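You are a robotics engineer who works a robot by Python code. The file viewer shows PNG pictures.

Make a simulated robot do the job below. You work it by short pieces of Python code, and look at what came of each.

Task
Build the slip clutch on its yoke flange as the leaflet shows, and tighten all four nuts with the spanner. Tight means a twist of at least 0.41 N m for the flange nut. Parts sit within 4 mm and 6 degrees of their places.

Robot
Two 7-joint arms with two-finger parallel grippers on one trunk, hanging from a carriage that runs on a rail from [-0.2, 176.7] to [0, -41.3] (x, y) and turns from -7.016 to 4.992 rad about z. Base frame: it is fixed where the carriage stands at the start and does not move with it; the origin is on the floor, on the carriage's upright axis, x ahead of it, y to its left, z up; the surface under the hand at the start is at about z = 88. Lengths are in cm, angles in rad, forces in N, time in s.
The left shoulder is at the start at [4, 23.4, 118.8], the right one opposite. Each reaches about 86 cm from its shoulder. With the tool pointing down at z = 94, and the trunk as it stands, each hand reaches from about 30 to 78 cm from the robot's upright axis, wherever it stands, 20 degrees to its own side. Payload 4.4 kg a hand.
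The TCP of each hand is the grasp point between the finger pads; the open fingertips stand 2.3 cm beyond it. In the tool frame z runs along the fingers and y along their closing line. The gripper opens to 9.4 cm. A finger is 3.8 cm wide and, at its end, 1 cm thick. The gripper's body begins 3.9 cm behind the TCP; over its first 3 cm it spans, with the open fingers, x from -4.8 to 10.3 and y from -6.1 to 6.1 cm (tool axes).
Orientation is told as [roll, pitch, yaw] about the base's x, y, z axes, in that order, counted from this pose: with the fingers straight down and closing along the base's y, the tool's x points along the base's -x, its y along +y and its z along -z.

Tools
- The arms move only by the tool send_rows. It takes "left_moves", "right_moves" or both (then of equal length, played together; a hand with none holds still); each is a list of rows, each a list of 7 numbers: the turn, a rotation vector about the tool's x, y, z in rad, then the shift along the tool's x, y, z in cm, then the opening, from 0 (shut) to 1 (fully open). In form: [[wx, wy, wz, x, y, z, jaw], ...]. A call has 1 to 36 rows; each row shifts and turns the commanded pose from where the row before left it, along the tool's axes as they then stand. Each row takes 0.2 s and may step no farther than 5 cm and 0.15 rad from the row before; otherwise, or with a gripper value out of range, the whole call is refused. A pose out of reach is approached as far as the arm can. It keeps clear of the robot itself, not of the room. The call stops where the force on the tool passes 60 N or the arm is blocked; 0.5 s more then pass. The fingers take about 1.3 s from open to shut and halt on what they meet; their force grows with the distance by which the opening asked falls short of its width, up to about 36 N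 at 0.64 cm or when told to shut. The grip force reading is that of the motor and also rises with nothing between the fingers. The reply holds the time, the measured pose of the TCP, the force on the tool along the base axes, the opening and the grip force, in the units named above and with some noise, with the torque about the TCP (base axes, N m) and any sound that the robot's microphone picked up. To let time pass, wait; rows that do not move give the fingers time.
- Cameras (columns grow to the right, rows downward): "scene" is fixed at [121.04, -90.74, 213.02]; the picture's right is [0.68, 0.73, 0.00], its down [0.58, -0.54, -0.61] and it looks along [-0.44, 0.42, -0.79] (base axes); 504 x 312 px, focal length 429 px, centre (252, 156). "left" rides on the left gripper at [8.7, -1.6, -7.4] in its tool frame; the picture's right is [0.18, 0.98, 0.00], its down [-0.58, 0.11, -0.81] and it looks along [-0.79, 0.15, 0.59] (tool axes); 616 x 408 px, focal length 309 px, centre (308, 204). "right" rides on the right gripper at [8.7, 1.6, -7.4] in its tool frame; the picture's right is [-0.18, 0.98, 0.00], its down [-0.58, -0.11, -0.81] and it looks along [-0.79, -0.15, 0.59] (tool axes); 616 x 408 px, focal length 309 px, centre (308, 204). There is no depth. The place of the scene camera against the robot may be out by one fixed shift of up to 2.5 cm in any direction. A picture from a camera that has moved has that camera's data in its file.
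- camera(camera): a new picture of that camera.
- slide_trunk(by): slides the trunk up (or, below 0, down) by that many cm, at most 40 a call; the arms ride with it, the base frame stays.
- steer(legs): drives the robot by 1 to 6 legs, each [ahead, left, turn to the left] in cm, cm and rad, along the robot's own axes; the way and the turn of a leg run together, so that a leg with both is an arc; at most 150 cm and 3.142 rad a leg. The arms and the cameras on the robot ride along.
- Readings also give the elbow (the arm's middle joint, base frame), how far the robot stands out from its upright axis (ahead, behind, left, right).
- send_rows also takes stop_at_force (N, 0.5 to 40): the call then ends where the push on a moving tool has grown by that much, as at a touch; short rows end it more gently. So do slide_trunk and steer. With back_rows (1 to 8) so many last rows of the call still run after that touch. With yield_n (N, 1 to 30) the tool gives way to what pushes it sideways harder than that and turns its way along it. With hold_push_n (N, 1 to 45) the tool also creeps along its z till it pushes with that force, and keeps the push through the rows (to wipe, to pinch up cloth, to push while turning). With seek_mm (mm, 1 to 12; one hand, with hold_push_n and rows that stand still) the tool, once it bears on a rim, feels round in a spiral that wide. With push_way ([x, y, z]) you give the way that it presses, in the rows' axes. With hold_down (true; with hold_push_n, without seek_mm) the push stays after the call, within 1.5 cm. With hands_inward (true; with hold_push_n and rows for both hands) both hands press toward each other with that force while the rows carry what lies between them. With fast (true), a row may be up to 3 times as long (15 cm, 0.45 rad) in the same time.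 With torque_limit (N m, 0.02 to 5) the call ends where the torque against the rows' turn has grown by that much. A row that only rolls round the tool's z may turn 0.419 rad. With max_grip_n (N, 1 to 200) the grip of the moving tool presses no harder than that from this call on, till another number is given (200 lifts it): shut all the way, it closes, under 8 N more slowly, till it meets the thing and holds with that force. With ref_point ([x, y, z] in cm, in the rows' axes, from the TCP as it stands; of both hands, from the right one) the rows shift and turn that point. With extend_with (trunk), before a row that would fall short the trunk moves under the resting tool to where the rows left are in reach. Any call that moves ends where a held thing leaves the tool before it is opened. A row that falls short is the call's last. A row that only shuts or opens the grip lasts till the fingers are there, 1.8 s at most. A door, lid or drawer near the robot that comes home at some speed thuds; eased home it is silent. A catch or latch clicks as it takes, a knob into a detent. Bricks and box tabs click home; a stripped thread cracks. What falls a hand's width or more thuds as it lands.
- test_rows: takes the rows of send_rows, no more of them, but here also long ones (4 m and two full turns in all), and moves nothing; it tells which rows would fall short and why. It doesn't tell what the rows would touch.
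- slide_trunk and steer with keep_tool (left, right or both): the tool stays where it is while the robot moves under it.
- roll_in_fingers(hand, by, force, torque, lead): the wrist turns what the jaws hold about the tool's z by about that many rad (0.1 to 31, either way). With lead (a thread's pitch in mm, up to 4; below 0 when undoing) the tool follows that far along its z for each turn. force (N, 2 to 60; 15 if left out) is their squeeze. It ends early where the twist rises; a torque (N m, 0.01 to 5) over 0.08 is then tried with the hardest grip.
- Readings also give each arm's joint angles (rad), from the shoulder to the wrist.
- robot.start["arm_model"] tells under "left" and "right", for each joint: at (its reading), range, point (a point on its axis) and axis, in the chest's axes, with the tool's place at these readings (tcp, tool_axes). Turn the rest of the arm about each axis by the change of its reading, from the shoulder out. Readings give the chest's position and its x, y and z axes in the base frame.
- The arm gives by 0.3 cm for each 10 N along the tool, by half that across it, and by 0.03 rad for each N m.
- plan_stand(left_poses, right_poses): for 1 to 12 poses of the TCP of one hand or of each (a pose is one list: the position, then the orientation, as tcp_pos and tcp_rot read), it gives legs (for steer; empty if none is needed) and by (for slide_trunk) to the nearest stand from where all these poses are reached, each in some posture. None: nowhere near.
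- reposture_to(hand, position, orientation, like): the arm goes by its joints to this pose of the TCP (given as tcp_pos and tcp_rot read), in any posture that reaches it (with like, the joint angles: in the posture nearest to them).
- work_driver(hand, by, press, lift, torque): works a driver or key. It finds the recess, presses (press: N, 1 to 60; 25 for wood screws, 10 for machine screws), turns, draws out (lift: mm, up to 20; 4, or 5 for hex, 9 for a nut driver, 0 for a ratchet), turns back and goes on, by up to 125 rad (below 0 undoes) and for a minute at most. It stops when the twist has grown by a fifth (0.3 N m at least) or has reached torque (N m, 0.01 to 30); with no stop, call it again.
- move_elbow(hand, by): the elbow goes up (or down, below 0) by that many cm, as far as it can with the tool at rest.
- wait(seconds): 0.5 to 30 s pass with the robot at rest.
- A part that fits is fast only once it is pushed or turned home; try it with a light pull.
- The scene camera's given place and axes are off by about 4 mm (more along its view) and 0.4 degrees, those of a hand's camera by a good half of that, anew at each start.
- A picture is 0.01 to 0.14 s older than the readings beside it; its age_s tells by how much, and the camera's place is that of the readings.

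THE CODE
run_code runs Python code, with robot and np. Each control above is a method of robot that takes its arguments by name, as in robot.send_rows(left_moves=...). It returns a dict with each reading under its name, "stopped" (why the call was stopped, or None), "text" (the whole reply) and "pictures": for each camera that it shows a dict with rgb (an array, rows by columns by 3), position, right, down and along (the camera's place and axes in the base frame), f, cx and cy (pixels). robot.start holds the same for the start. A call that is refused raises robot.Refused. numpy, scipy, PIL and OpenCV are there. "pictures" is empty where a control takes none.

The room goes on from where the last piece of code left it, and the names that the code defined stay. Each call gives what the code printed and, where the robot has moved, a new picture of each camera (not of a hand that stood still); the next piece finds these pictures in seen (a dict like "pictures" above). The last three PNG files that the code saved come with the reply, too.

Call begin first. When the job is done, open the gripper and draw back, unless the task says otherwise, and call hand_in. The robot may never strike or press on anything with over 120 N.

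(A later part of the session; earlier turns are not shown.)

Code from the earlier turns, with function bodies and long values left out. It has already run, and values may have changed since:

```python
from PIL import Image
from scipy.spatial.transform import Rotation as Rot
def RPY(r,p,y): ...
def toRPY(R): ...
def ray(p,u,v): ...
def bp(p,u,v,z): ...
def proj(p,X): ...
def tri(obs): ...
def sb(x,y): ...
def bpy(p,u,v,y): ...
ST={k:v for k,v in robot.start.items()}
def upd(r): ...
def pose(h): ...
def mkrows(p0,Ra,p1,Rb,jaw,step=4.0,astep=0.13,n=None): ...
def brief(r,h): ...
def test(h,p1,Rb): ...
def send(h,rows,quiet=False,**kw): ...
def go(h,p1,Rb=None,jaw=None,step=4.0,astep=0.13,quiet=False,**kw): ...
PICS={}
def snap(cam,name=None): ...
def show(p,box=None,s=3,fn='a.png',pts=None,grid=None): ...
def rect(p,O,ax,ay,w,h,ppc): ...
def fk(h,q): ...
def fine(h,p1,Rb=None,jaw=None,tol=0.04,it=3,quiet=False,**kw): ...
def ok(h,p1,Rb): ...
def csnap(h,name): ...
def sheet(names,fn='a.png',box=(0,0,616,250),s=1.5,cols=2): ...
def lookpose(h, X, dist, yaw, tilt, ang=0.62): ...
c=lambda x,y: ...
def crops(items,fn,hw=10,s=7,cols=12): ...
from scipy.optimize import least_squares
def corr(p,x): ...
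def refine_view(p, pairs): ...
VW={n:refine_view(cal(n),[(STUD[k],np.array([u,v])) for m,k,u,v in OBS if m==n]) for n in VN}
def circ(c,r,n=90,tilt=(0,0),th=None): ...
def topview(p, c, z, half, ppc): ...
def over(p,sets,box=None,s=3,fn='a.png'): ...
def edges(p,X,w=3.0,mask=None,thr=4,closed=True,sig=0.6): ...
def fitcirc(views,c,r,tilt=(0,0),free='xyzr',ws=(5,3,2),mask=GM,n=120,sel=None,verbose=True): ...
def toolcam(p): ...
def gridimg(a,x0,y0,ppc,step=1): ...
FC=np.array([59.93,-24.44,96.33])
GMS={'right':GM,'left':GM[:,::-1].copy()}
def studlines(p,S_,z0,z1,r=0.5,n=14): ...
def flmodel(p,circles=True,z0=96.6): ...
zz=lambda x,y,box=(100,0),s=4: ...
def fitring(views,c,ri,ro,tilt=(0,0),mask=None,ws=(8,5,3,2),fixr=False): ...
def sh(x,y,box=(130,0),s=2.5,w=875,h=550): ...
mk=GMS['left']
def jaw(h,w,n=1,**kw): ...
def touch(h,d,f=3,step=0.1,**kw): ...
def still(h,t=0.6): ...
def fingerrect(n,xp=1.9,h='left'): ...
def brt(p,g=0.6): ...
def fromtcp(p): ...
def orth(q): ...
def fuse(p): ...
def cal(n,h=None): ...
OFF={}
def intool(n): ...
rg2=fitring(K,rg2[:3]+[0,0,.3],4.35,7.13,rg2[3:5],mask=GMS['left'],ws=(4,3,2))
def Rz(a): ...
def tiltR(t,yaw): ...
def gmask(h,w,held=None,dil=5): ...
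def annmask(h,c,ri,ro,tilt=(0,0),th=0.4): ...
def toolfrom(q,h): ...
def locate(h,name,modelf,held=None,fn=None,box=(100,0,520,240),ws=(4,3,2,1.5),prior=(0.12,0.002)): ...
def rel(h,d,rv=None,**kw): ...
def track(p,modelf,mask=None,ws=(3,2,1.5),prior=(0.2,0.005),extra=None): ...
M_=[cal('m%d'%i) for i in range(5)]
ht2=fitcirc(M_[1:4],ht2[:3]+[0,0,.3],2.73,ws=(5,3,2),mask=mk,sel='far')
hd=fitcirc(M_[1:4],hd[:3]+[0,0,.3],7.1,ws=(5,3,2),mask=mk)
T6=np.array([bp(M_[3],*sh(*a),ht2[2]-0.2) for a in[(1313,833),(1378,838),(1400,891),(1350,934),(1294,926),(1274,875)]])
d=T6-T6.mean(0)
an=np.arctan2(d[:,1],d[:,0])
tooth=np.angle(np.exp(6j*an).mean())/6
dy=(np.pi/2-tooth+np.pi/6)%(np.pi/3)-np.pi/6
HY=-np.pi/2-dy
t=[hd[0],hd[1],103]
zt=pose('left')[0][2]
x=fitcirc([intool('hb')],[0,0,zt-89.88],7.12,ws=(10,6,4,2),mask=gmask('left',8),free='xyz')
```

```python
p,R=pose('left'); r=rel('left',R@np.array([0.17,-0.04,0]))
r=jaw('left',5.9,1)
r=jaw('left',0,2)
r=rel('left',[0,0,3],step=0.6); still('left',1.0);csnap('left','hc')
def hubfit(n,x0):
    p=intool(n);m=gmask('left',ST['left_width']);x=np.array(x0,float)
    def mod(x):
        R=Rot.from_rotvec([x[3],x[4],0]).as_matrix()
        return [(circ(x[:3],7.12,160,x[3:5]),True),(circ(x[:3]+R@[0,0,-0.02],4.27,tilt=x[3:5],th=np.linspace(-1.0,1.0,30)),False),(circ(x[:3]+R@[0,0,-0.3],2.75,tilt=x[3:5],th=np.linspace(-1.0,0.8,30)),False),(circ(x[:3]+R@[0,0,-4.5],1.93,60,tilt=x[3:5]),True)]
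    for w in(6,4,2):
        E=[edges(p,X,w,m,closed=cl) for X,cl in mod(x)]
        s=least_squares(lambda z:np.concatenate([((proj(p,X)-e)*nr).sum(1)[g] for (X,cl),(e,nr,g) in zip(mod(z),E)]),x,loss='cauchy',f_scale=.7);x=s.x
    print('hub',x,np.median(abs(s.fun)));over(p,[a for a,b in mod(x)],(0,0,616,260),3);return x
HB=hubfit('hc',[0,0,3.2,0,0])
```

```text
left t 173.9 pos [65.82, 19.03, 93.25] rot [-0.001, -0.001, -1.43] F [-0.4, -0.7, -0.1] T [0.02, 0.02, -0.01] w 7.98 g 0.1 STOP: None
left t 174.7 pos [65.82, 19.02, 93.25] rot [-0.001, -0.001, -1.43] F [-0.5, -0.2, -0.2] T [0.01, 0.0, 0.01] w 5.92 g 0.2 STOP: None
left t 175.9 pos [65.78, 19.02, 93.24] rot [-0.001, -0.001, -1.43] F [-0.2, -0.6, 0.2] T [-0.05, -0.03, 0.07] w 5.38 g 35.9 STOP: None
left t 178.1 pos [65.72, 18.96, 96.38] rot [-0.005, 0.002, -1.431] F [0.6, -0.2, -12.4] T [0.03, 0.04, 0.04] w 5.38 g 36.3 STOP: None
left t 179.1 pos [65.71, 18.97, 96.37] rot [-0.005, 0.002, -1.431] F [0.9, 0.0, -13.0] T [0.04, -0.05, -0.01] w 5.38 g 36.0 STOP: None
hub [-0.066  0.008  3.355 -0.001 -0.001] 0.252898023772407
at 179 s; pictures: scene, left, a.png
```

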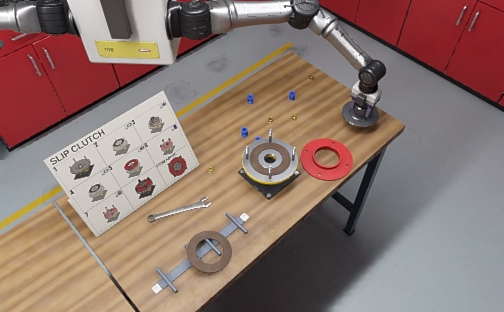

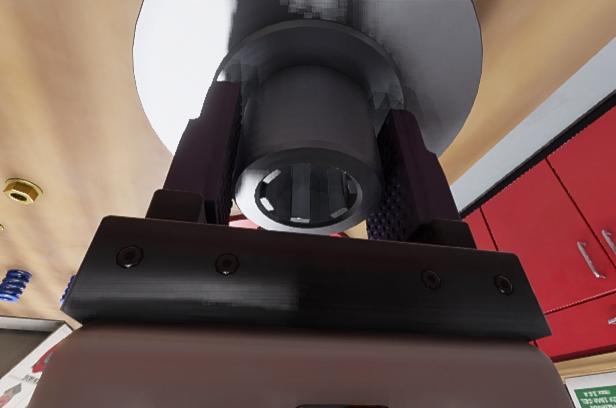

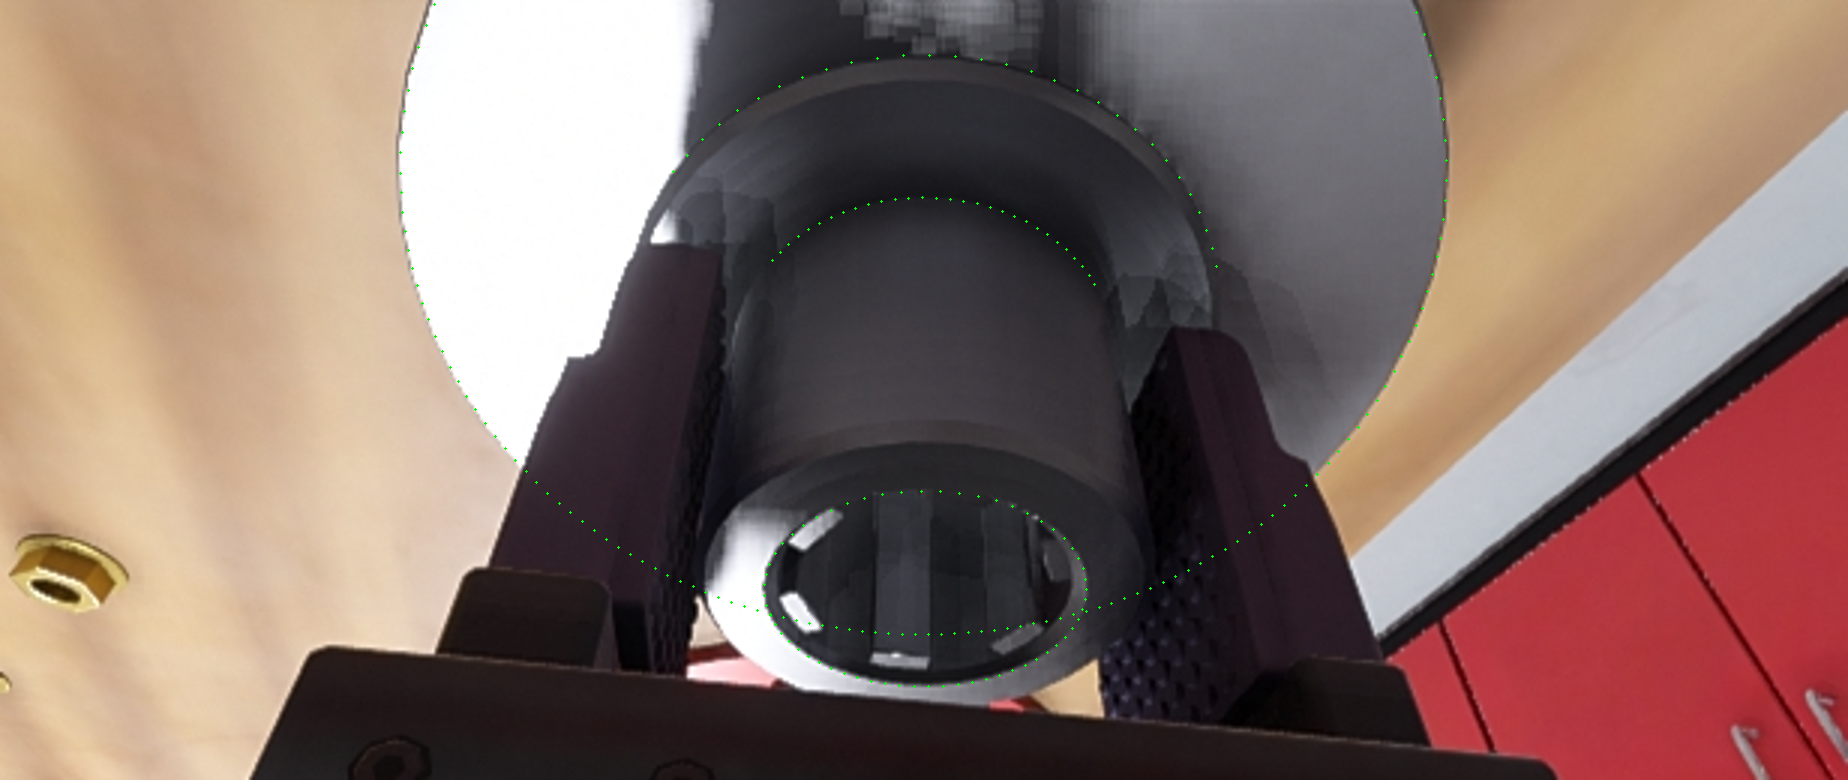

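```python
p,R=pose('left')
r=go('left',[p[0],p[1],111],step=1.5)
tg=(FC+OFF['left'])
r=go('left',[tg[0],tg[1],111],RPY(0,0,-np.pi/2),step=1.6)
r=go('left',[tg[0],tg[1],107.6],RPY(0,0,-np.pi/2),step=0.8)
hm=annmask('left',HB[:3],0,7.15,th=0.6)
t,R=locate('left','hd',flmodel,hm,ws=(10,6,4,3,2,1.5),prior=(0.15,0.005))
HB=hubfit('hd',HB); print(t+R@HB[:3]-FC)
over(VW['hd'],[m[0] for m in flmodel(VW['hd'])],(0,0,616,240),3,'b.png')
```

```text
left t 181.4 pos [65.84, 18.8, 110.69] rot [-0.005, 0.002, -1.431] F [0.4, -0.1, -11.9] T [0.04, -0.02, 0.01] w 5.38 g 36.0 STOP: None
left t 187.4 pos [59.9, -24.07, 111.14] rot [0.002, 0.004, -1.569] F [-0.7, 0.6, -13.0] T [0.03, 0.01, 0.02] w 5.38 g 35.7 STOP: None
left t 189.3 pos [60.05, -24.23, 107.44] rot [-0.003, -0.002, -1.577] F [-0.8, -1.0, -13.8] T [0.04, 0.03, -0.01] w 5.38 g 35.5 STOP: None
hd tool(vis) [ 59.921 -24.384 107.409] rpy [-0.004 -0.002 -1.578] read [ 60.04 -24.23 107.43] res 0.00 n 0
hub [-0.125  0.086  3.479 -0.056 -0.022] 0.6230445301929637
[ 0.06  -0.077  7.6  ]
at 190 s; pictures: scene, left, a.png, b.png
```

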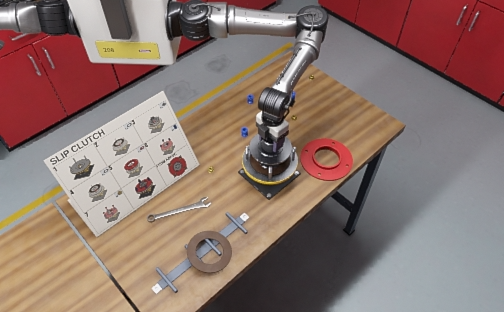

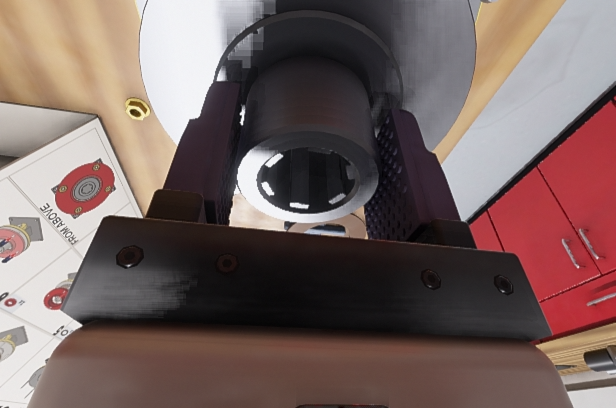

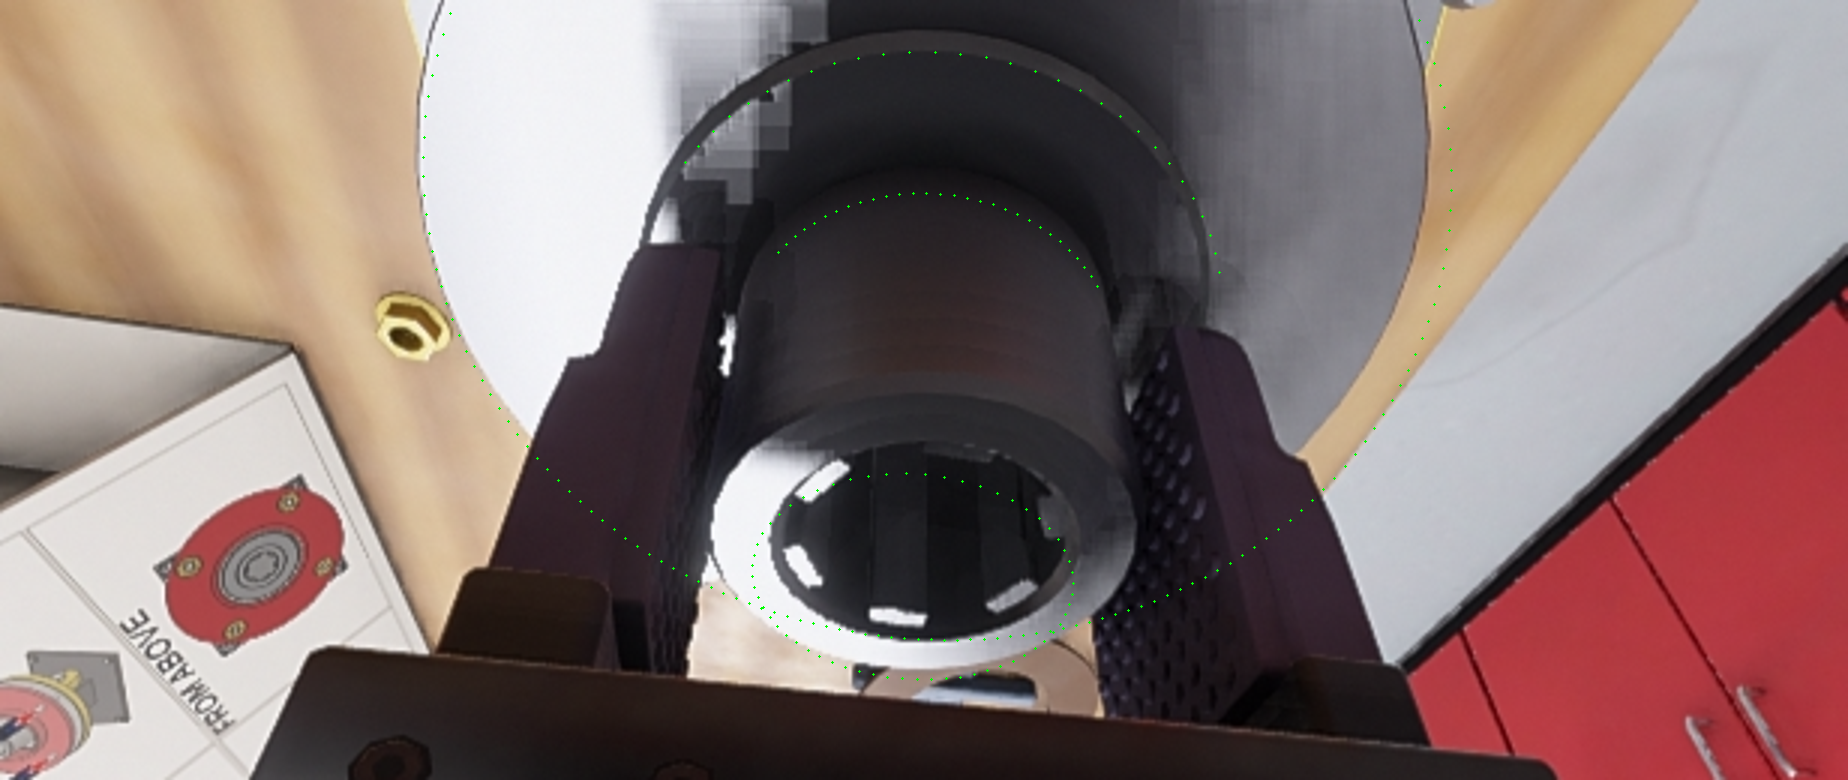

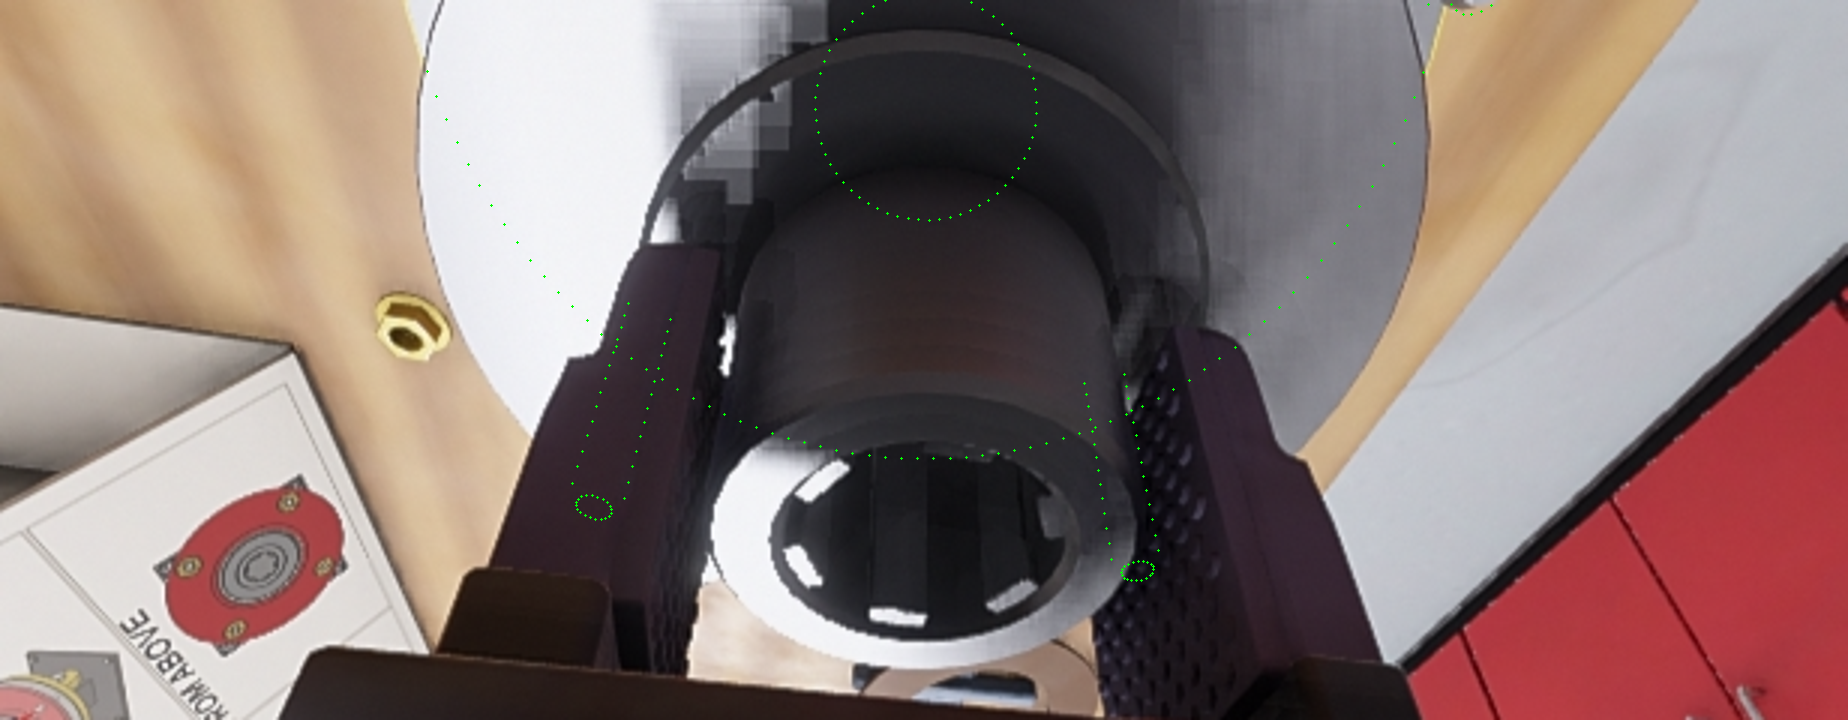

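```python
r=touch('left',[0.0,-0.03,-4.4],f=6,step=0.3)
if not r['stopped']:
    r=touch('left',[0.0,0,-2.4],f=7,step=0.1)
still('left');csnap('left','he')
```

```text
left t 193.3 pos [59.94, -24.24, 103.01] rot [-0.003, -0.002, -1.577] F [-1.1, 1.0, -12.9] T [0.04, 0.01, 0.03] w 5.38 g 35.1 STOP: None
left t 195.1 pos [59.98, -24.12, 102.86] rot [-0.004, 0.003, -1.579] F [0.4, 1.8, -12.0] T [0.11, 0.0, 0.02] w 5.38 g 35.4 STOP: stopped in row 6 (left hand): the force on the tool changed by as much as was asked; the commanded pose now lies on the row's line, as far along as the tool got
left t 195.7 pos [59.98, -24.13, 102.86] rot [-0.004, 0.003, -1.579] F [1.9, 1.8, -11.7] T [0.09, -0.01, 0.0] w 5.37 g 36.1 STOP: None
at 196 s; pictures: scene, left
```

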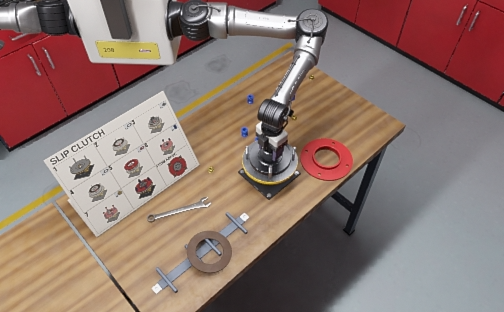

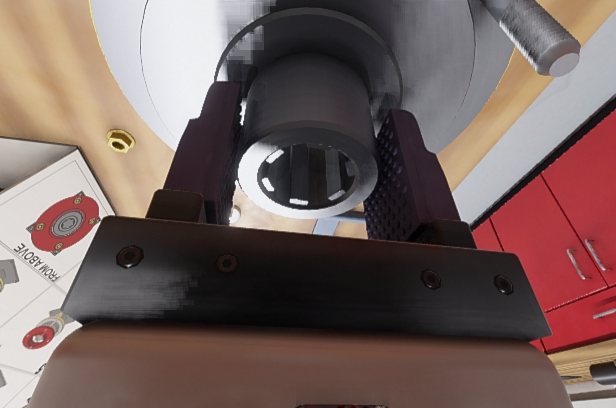

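```python
HB=hubfit('he',[0,0,4.0,0,0])
hm=annmask('left',HB[:3],0,7.15,th=0.6)
p=cal('he');p['position']=p['position']-OFF['left']
q,x_,m,ed=track(p,flmodel,gmask('left',5.4,hm),ws=(10,6,4,3,2,1.5),prior=(0.15,0.005));t,R=toolfrom(q,'left');print(t,toRPY(R),m,len(ed[0]))
ax=R@Rot.from_rotvec([HB[3],HB[4],0]).as_matrix()[:,2]
print('disc',t+R@HB[:3]-FC,'pilot',t+R@HB[:3]+1.95*ax-FC)
over(q,[m[0] for m in flmodel(q)],(0,0,616,240),3,'b.png')
```

```text
hub [-0.063  0.017  4.285 -0.002  0.005] 0.2924149244066641
[ 59.879 -24.507 102.553] [ 0.001  0.001 -1.576] 0.22552007433450544 61
disc [-0.028 -0.126  1.938] pilot [-0.021 -0.113 -0.012]
at 196 s; pictures: a.png, b.png
```

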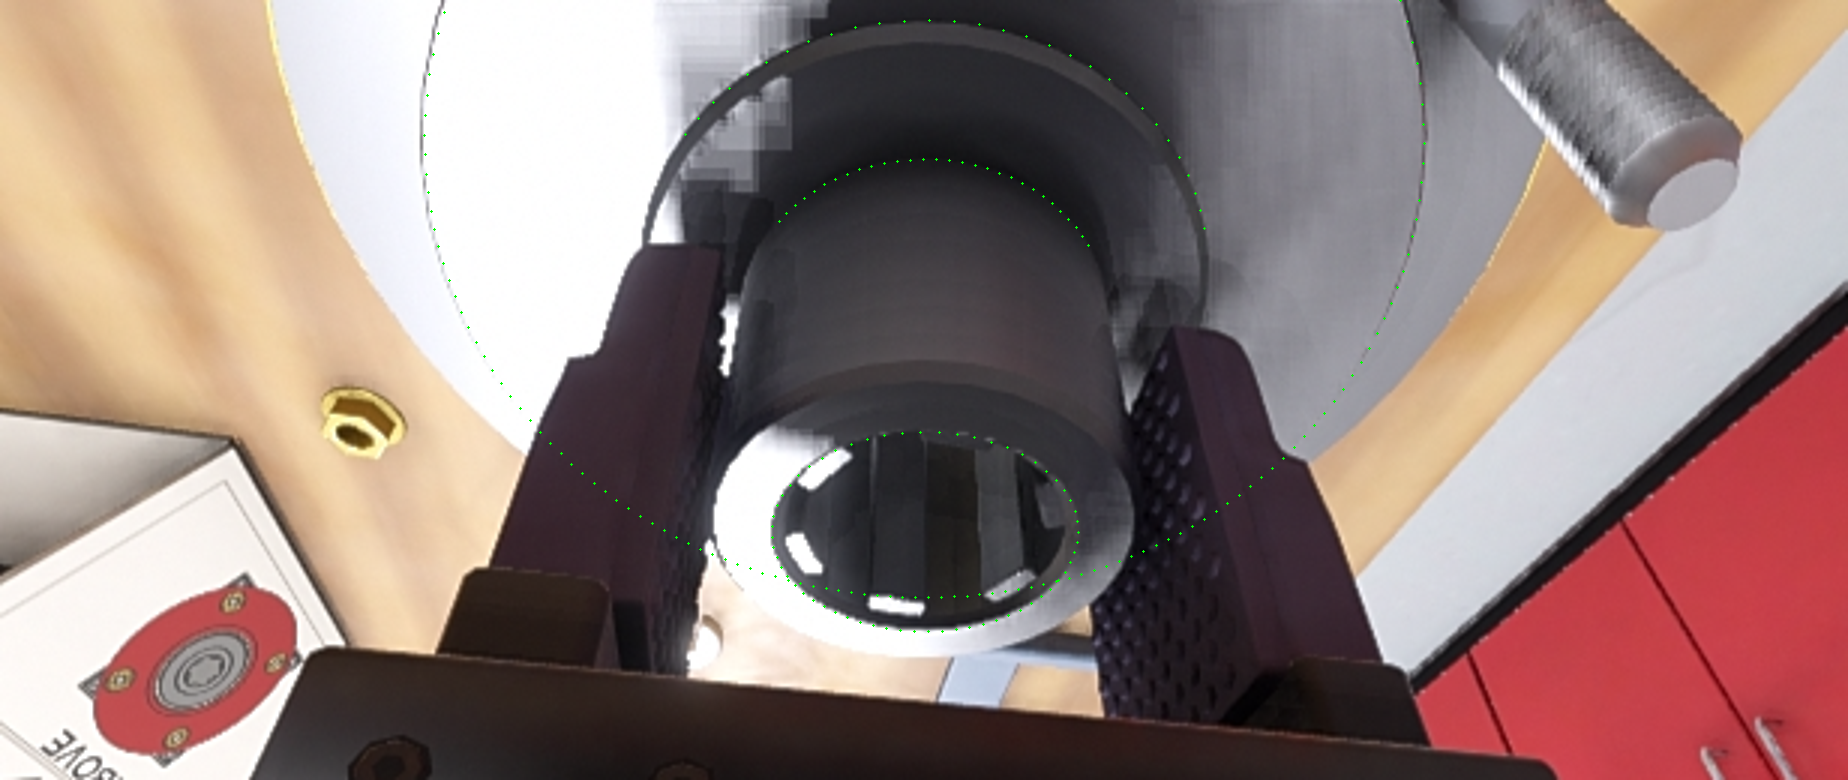

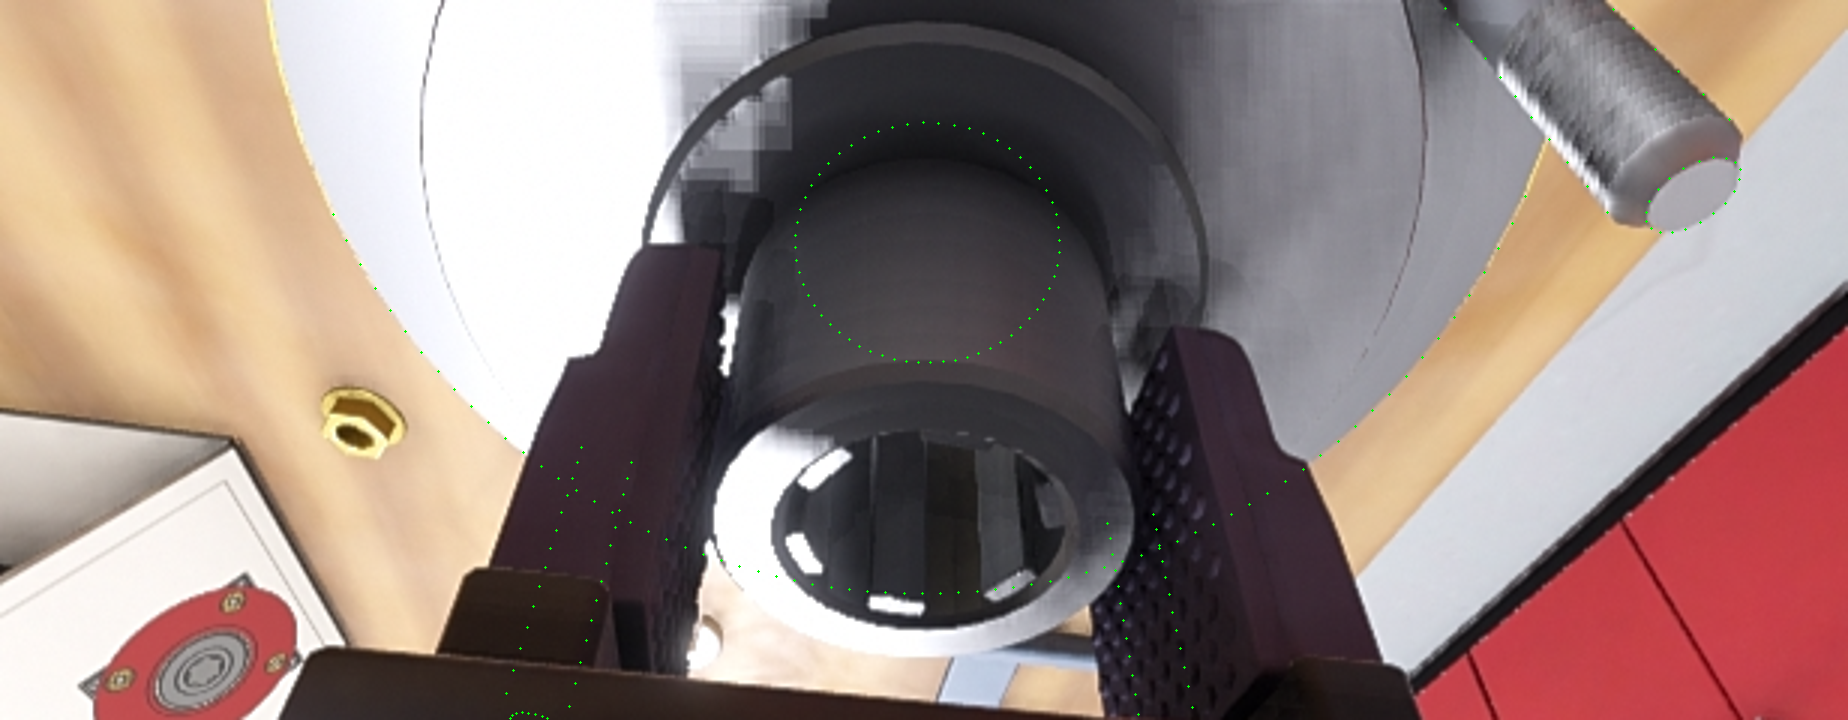

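```python
r=rel('left',[0.05,0.11,0])
r=touch('left',[0.0,0,-1.8],f=14,step=0.1)
still('left');csnap('left','hf')
HB=hubfit('hf',HB)
hm=annmask('left',HB[:3],0,7.15,th=0.6)
p=cal('hf');p['position']=p['position']-OFF['left']
q,x_,m,ed=track(p,flmodel,gmask('left',5.4,hm),ws=(10,6,4,3,2,1.5),prior=(0.15,0.005));t,R=toolfrom(q,'left');print(t,toRPY(R),m,len(ed[0]))
print('disc',t+R@HB[:3]-FC)
```

```text
left t 196.2 pos [59.98, -24.13, 102.86] rot [-0.004, 0.001, -1.58] F [0.2, 1.0, -12.7] T [0.01, -0.02, 0.01] w 5.37 g 35.9 STOP: None
left t 199.8 pos [60.02, -24.22, 101.92] rot [-0.002, -0.001, -1.578] F [-1.3, 2.5, -10.7] T [0.05, -0.07, 0.0] w 5.37 g 36.0 STOP: stopped in row 16 (left hand): the force on the tool changed by as much as was asked; the commanded pose now lies on the row's line, as far along as the tool got
left t 200.4 pos [60.02, -24.22, 101.92] rot [-0.002, -0.001, -1.578] F [-0.9, 1.7, -11.2] T [0.03, -0.05, 0.0] w 5.37 g 36.2 STOP: None
hub [-0.071  0.015  4.339 -0.001  0.004] 0.264364167425053
[ 59.873 -24.473 101.667] [ 0.003 -0.    -1.577] 0.2582490317074013 80
disc [-0.031 -0.106  0.998]
at 200 s; pictures: scene, left, a.png
```

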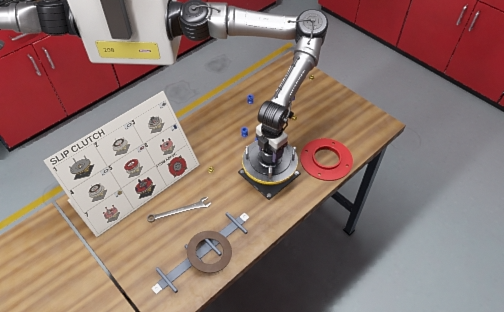

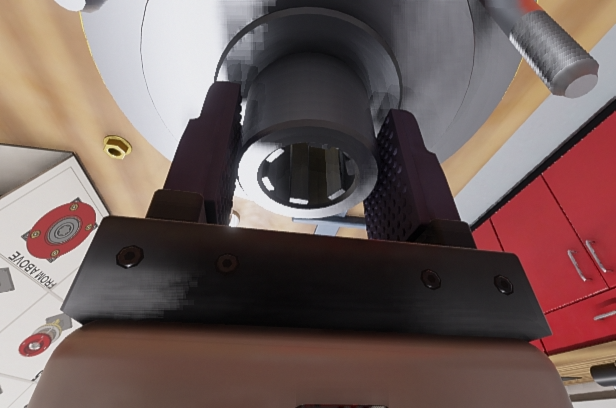

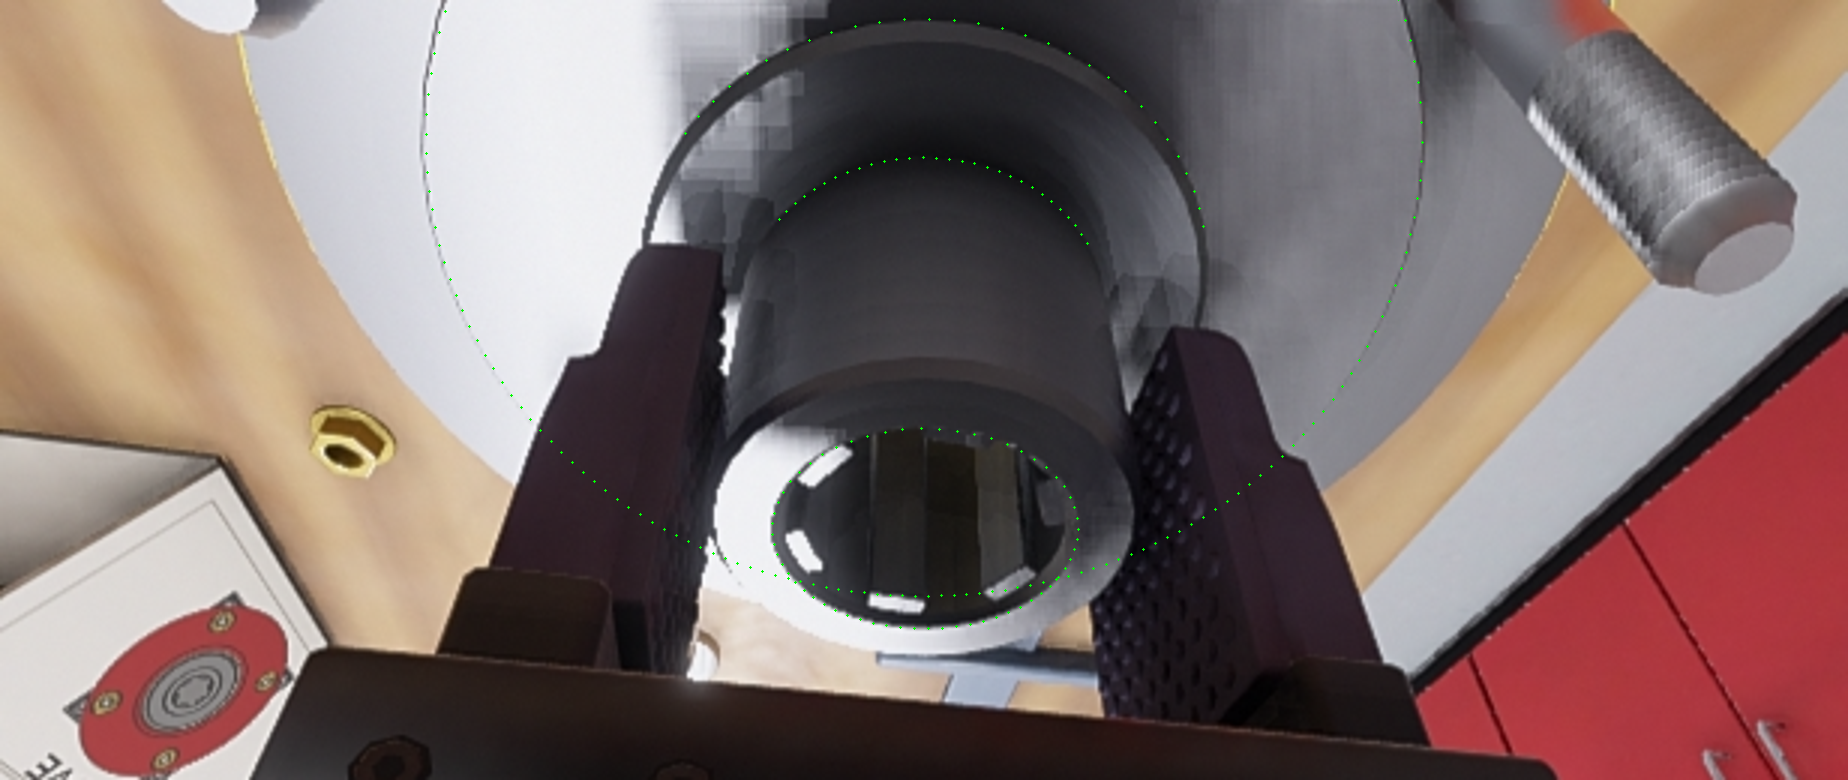

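```python
r=rel('left',[0,0.03,-0.25]); r=jaw('left',5.7,2); r=jaw('left',7.5,1)
r=rel('left',[0,0,8],step=2)
def flmodel2(p,z0=97.6):
    M=flmodel(p,True,z0); del M[1]; return M
for i,(yaw,tilt) in enumerate([(-1.57,-0.15),(-0.2,0.1)]):
    t,R=lookpose('left',FC+[0,0,2],28,yaw,tilt)
    r=go('left',t,R,jaw=1.0); t,R=locate('left','hg%d'%i,flmodel2,None,ws=(6,4,3,2,1.5),prior=(0.3,0.01))
    show(PICS['hg%d'%i],(150,0,450,190),5,'ab'[i]+'.png')
y=fitcirc([VW['hg0'],VW['hg1']],FC+[0,0,1.0],7.11,free='xyzrab',ws=(3,2),mask=GMS['left'],sel='far')
y=fitcirc([VW['hg0'],VW['hg1']],FC+[0,0,5.5],1.93,free='xyzr',ws=(4,2),mask=GMS['left'])
```

```text
left t 200.8 pos [60.01, -24.21, 101.9] rot [-0.001, -0.003, -1.58] F [-2.2, 2.2, -6.5] T [-0.04, -0.18, -0.02] w 5.37 g 35.5 STOP: None
left t 203.1 pos [60.07, -24.21, 101.96] rot [-0.001, -0.001, -1.578] F [-0.1, 0.2, -0.7] T [0.02, -0.02, -0.01] w 5.67 g 0.0 STOP: None
left t 203.8 pos [60.07, -24.2, 101.95] rot [-0.001, -0.001, -1.578] F [-0.2, -0.2, -0.3] T [-0.07, -0.03, 0.01] w 7.49 g 0.0 STOP: None
left t 205.1 pos [60.09, -24.19, 109.74] rot [-0.001, -0.001, -1.578] F [-0.7, -0.3, -0.7] T [-0.04, 0.02, 0.01] w 7.49 g 0.1 STOP: None
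left t 206.1 pos [59.53, -14.51, 112.36] rot [0.006, -0.157, -1.566] F [0.4, 0.2, 0.9] T [0.02, 0.0, -0.03] w 9.36 g 0.1 STOP: None
hg0 tool(vis) [ 59.47  -14.74  112.302] rpy [ 0.006 -0.153 -1.564] read [ 59.53 -14.51 112.35] res 0.23 n 235
left t 209.3 pos [53.8, -23.68, 114.36] rot [0.002, 0.106, -0.199] F [-0.1, -0.3, -0.3] T [0.03, 0.01, 0.01] w 9.36 g 0.0 STOP: None
hg1 tool(vis) [ 53.69  -23.86  114.198] rpy [-0.     0.101 -0.2  ] read [ 53.8  -23.68 114.36] res 0.23 n 249
c [ 59.862 -24.529  97.278] r 7.090 tilt [ 0.005 -0.023] n 121 med 0.27
c [ 59.949 -24.51  101.809] r 1.892 tilt [0. 0.] n 196 med 0.28
at 210 s; pictures: scene, left, a.png, b.png
```

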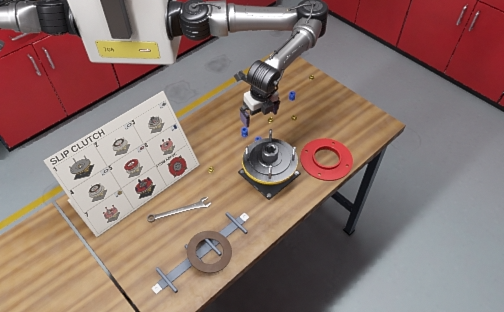

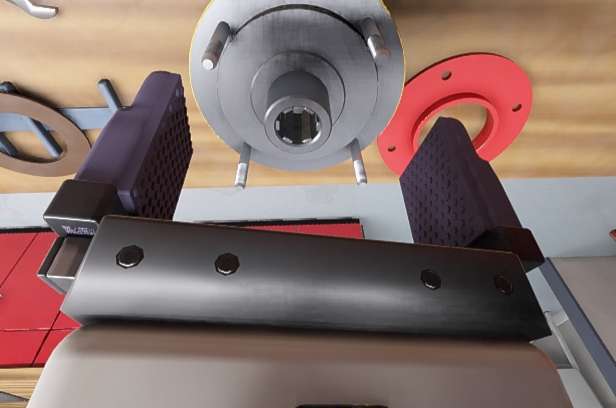

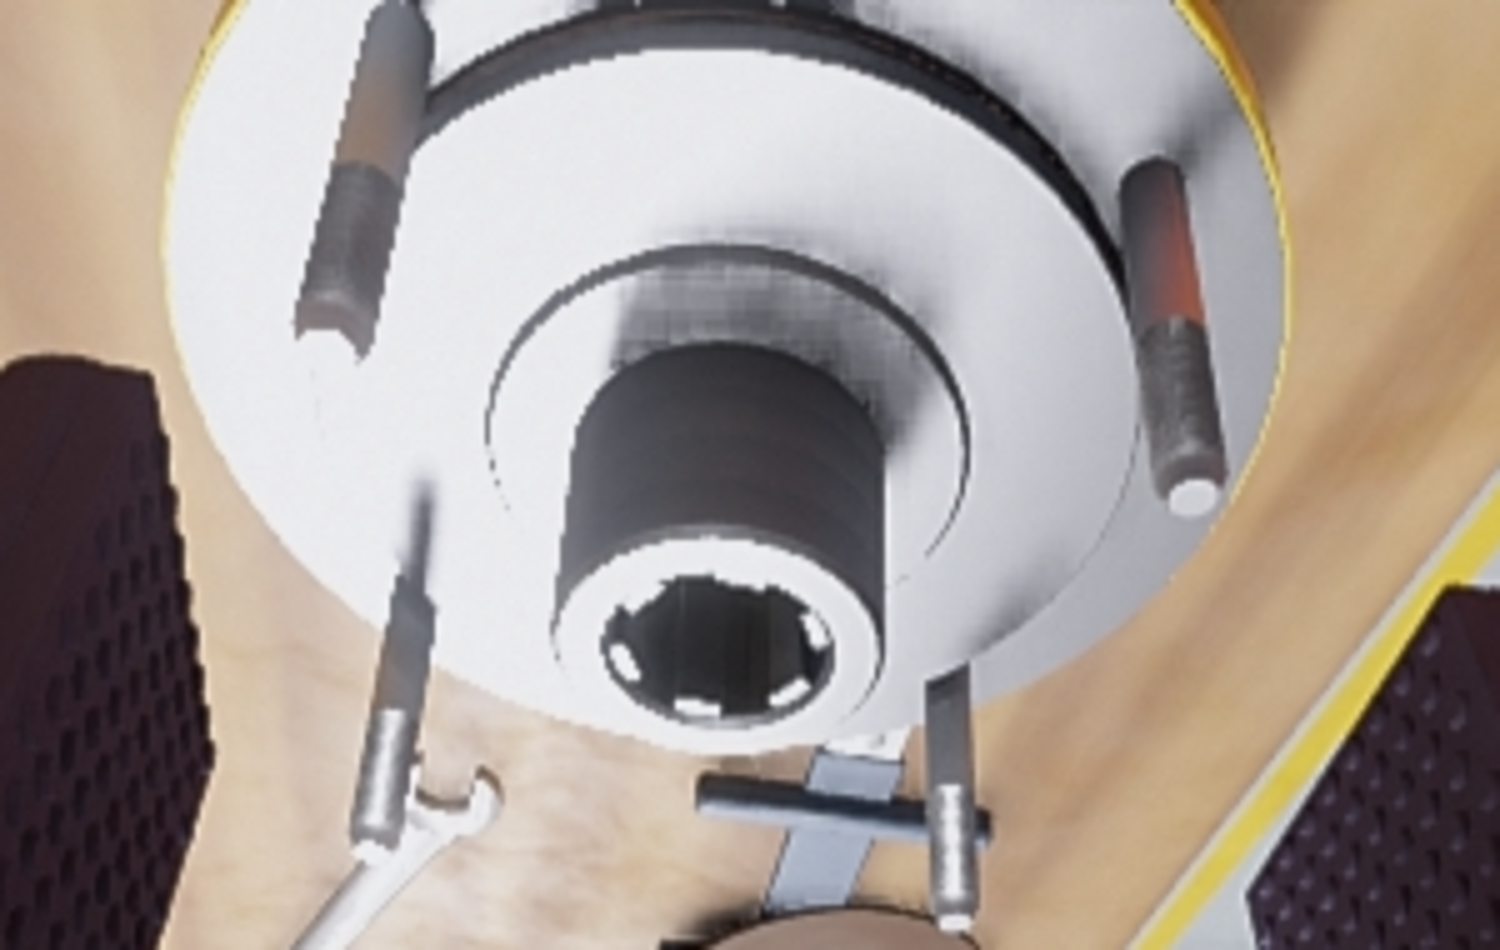

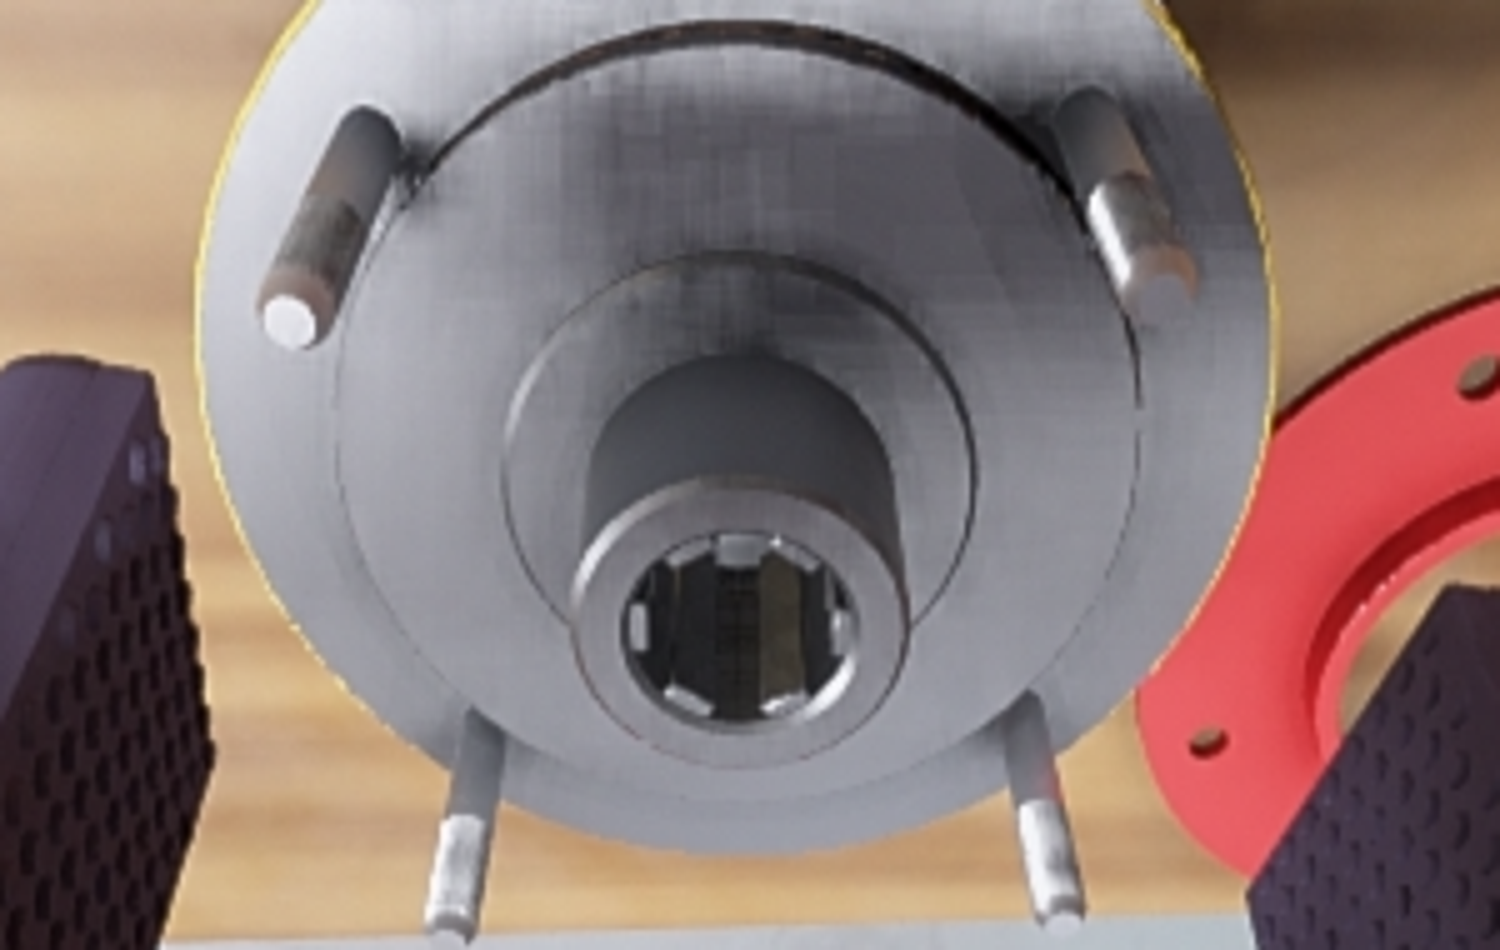

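```python
HUBC=np.array([59.93,-24.51,97.31])
K=[cal('k%d'%i) for i in range(3)]
print('rod A end',tri([(K[1],*zz(1278,392)),(K[2],*zz(1120,780))]))
print('rod A -x end',tri([(K[1],*zz(858,322)),(K[2],*zz(972,512))]))
print('rod B -x end',tri([(K[1],*zz(812,565)),(K[2],*zz(762,622)),(K[0],*zz(897,490))]))
print('rod C ends',tri([(K[1],*zz(750,862)),(K[2],*zz(432,797)),(K[0],*zz(1152,695))]))
print('strip',tri([(K[1],*zz(1146,325)),(K[2],*zz(1075,640))]))
a=topview(K[1],rg2[:2],89.3,9,45);b=topview(K[0],rg2[:2],89.3,9,45)
Image.fromarray(np.hstack([gridimg(a,-rg2[1]-9,-rg2[0]-9,45),gridimg(b,-rg2[1]-9,-rg2[0]-9,45)])).save('a.png');print(rg2)
```

```text
rod A end (array([ 72.129, -57.13 ,  89.205]), [array([0.118, 0.43 ]), array([ 0.133, -0.317])])
rod A -x end (array([ 62.432, -57.225,  88.822]), [array([-0.283, -0.771]), array([-0.291,  0.648])])
rod B -x end (array([ 62.389, -63.313,  89.099]), [array([-1.009, -0.813]), array([-0.844,  1.85 ]), array([-0.626, -1.02 ])])
rod C ends (array([ 62.391, -74.363,  89.139]), [array([-0.411, -0.274]), array([-0.371,  0.898]), array([-0.253, -0.558])])
strip (array([ 69.453, -56.98 ,  86.187]), [array([-1.182, -3.441]), array([-1.077,  2.714])])
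[ 69.222 -59.058  89.608  -0.128   0.124   4.344   7.124]
at 210 s; pictures: a.png
```

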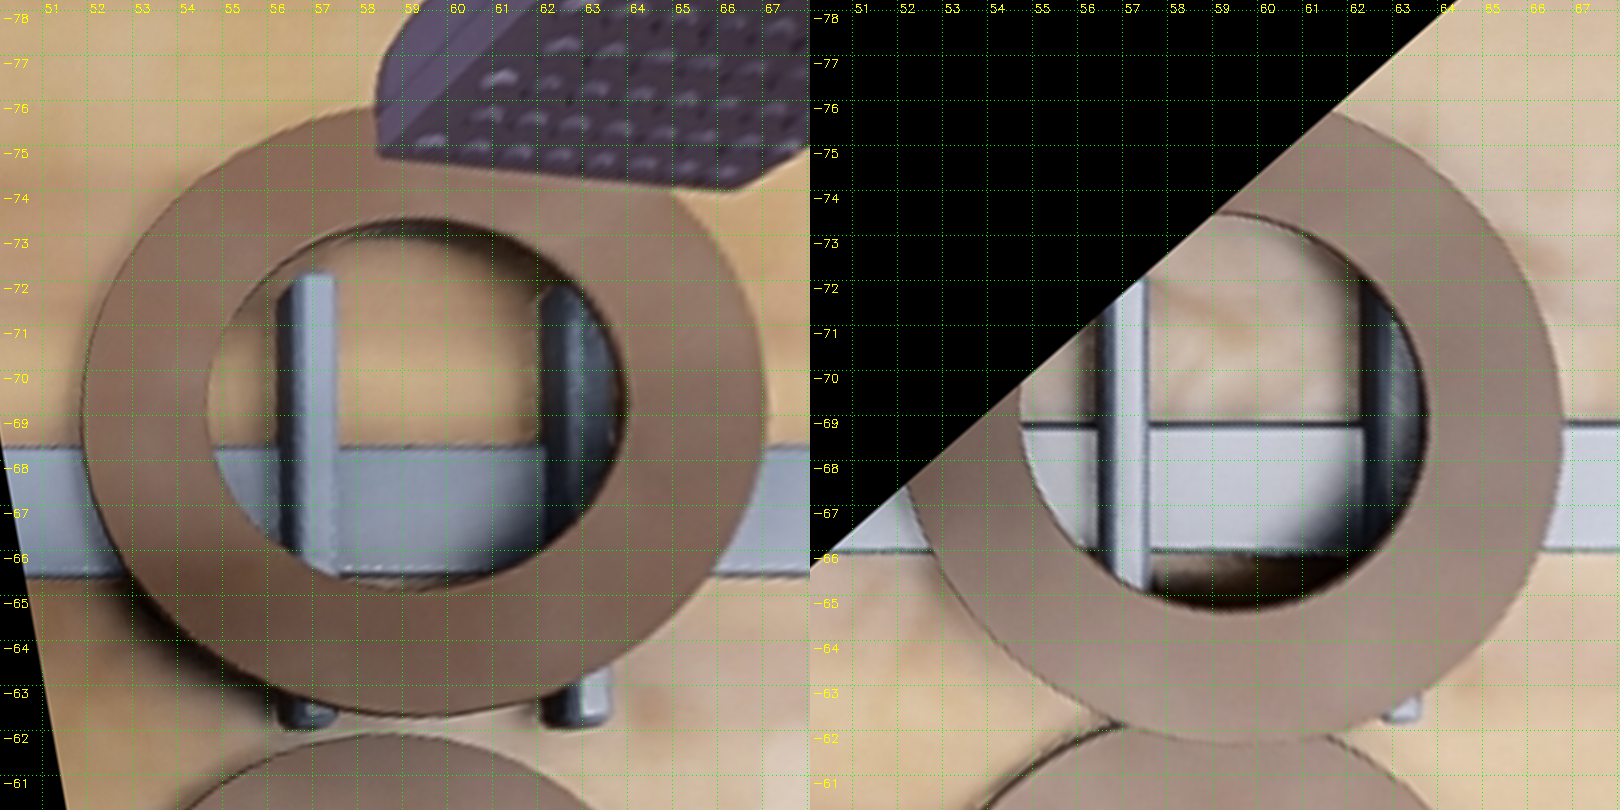

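```python
r=go('left',[56,-28,118],RPY(0,0,0))
r=upd(robot.steer(legs=[[0,0,-0.2]])); print(r['stopped'],r['robot x, y, heading'])
hdg=r['robot x, y, heading'][2]; dy_=-40-r['robot x, y, heading'][1]
r=upd(robot.steer(legs=[[dy_*np.sin(hdg),dy_*np.cos(hdg),0]])); print(r['stopped'],r['robot x, y, heading'],r['chest position']); brief(r,'left')
R2=tiltR(rg2[3:5],0.0)
r=go('left',[64,-60,106],RPY(0,0,0));print(ST['left_elbow'],ST['left_joint angles'])
still('left');csnap('left','sa')
x=fitring([cal('sa')],rg2[:3],4.35,7.12,rg2[3:5],ws=(10,6,4,2),fixr=True,mask=GMS['left'])
Rr=Rot.from_rotvec([x[3],x[4],0]).as_matrix()
tp=x[:3]+Rr@np.array([0,-5.5,2.3-0.7]); print(tp); ok('left',tp,R2)
```

```text
left t 210.6 pos [56.11, -27.96, 118.05] rot [0.0, 0.003, -0.002] F [-0.8, 0.1, 0.6] T [-0.02, 0.01, 0.02] w 9.36 g 0.1 STOP: None
None [-0.12, -33.6, -0.993]
None [0.02, -39.61, -0.991] [-0.01, -39.83, 128.66]
left t 213.4 pos [56.08, -45.37, 118.11] rot [-0.001, 0.004, -0.198] F [0.9, -0.1, 0.2] T [-0.01, 0.01, 0.0] w 9.36 g 0.1 STOP: None
left t 215.0 pos [63.95, -60.16, 106.07] rot [0.002, 0.004, 0.004] F [-0.7, 0.5, 0.3] T [-0.01, 0.0, -0.03] w 9.36 g 0.0 STOP: None
[58.93, -27.92, 124.23] [1.258, 1.126, -1.34, 1.656, 1.436, -1.532, 1.515]
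left t 215.6 pos [64.05, -60.11, 106.2] rot [-0.001, -0.001, 0.004] F [0.6, -0.4, 0.8] T [0.01, 0.0, -0.05] w 9.36 g 0.1 STOP: None
c [ 69.036 -59.221  89.563] tilt [-0.13   0.126] r [4.35 7.12] med 0.26
[ 69.282 -64.468  91.847]
at 216 s; pictures: scene, right, left
```

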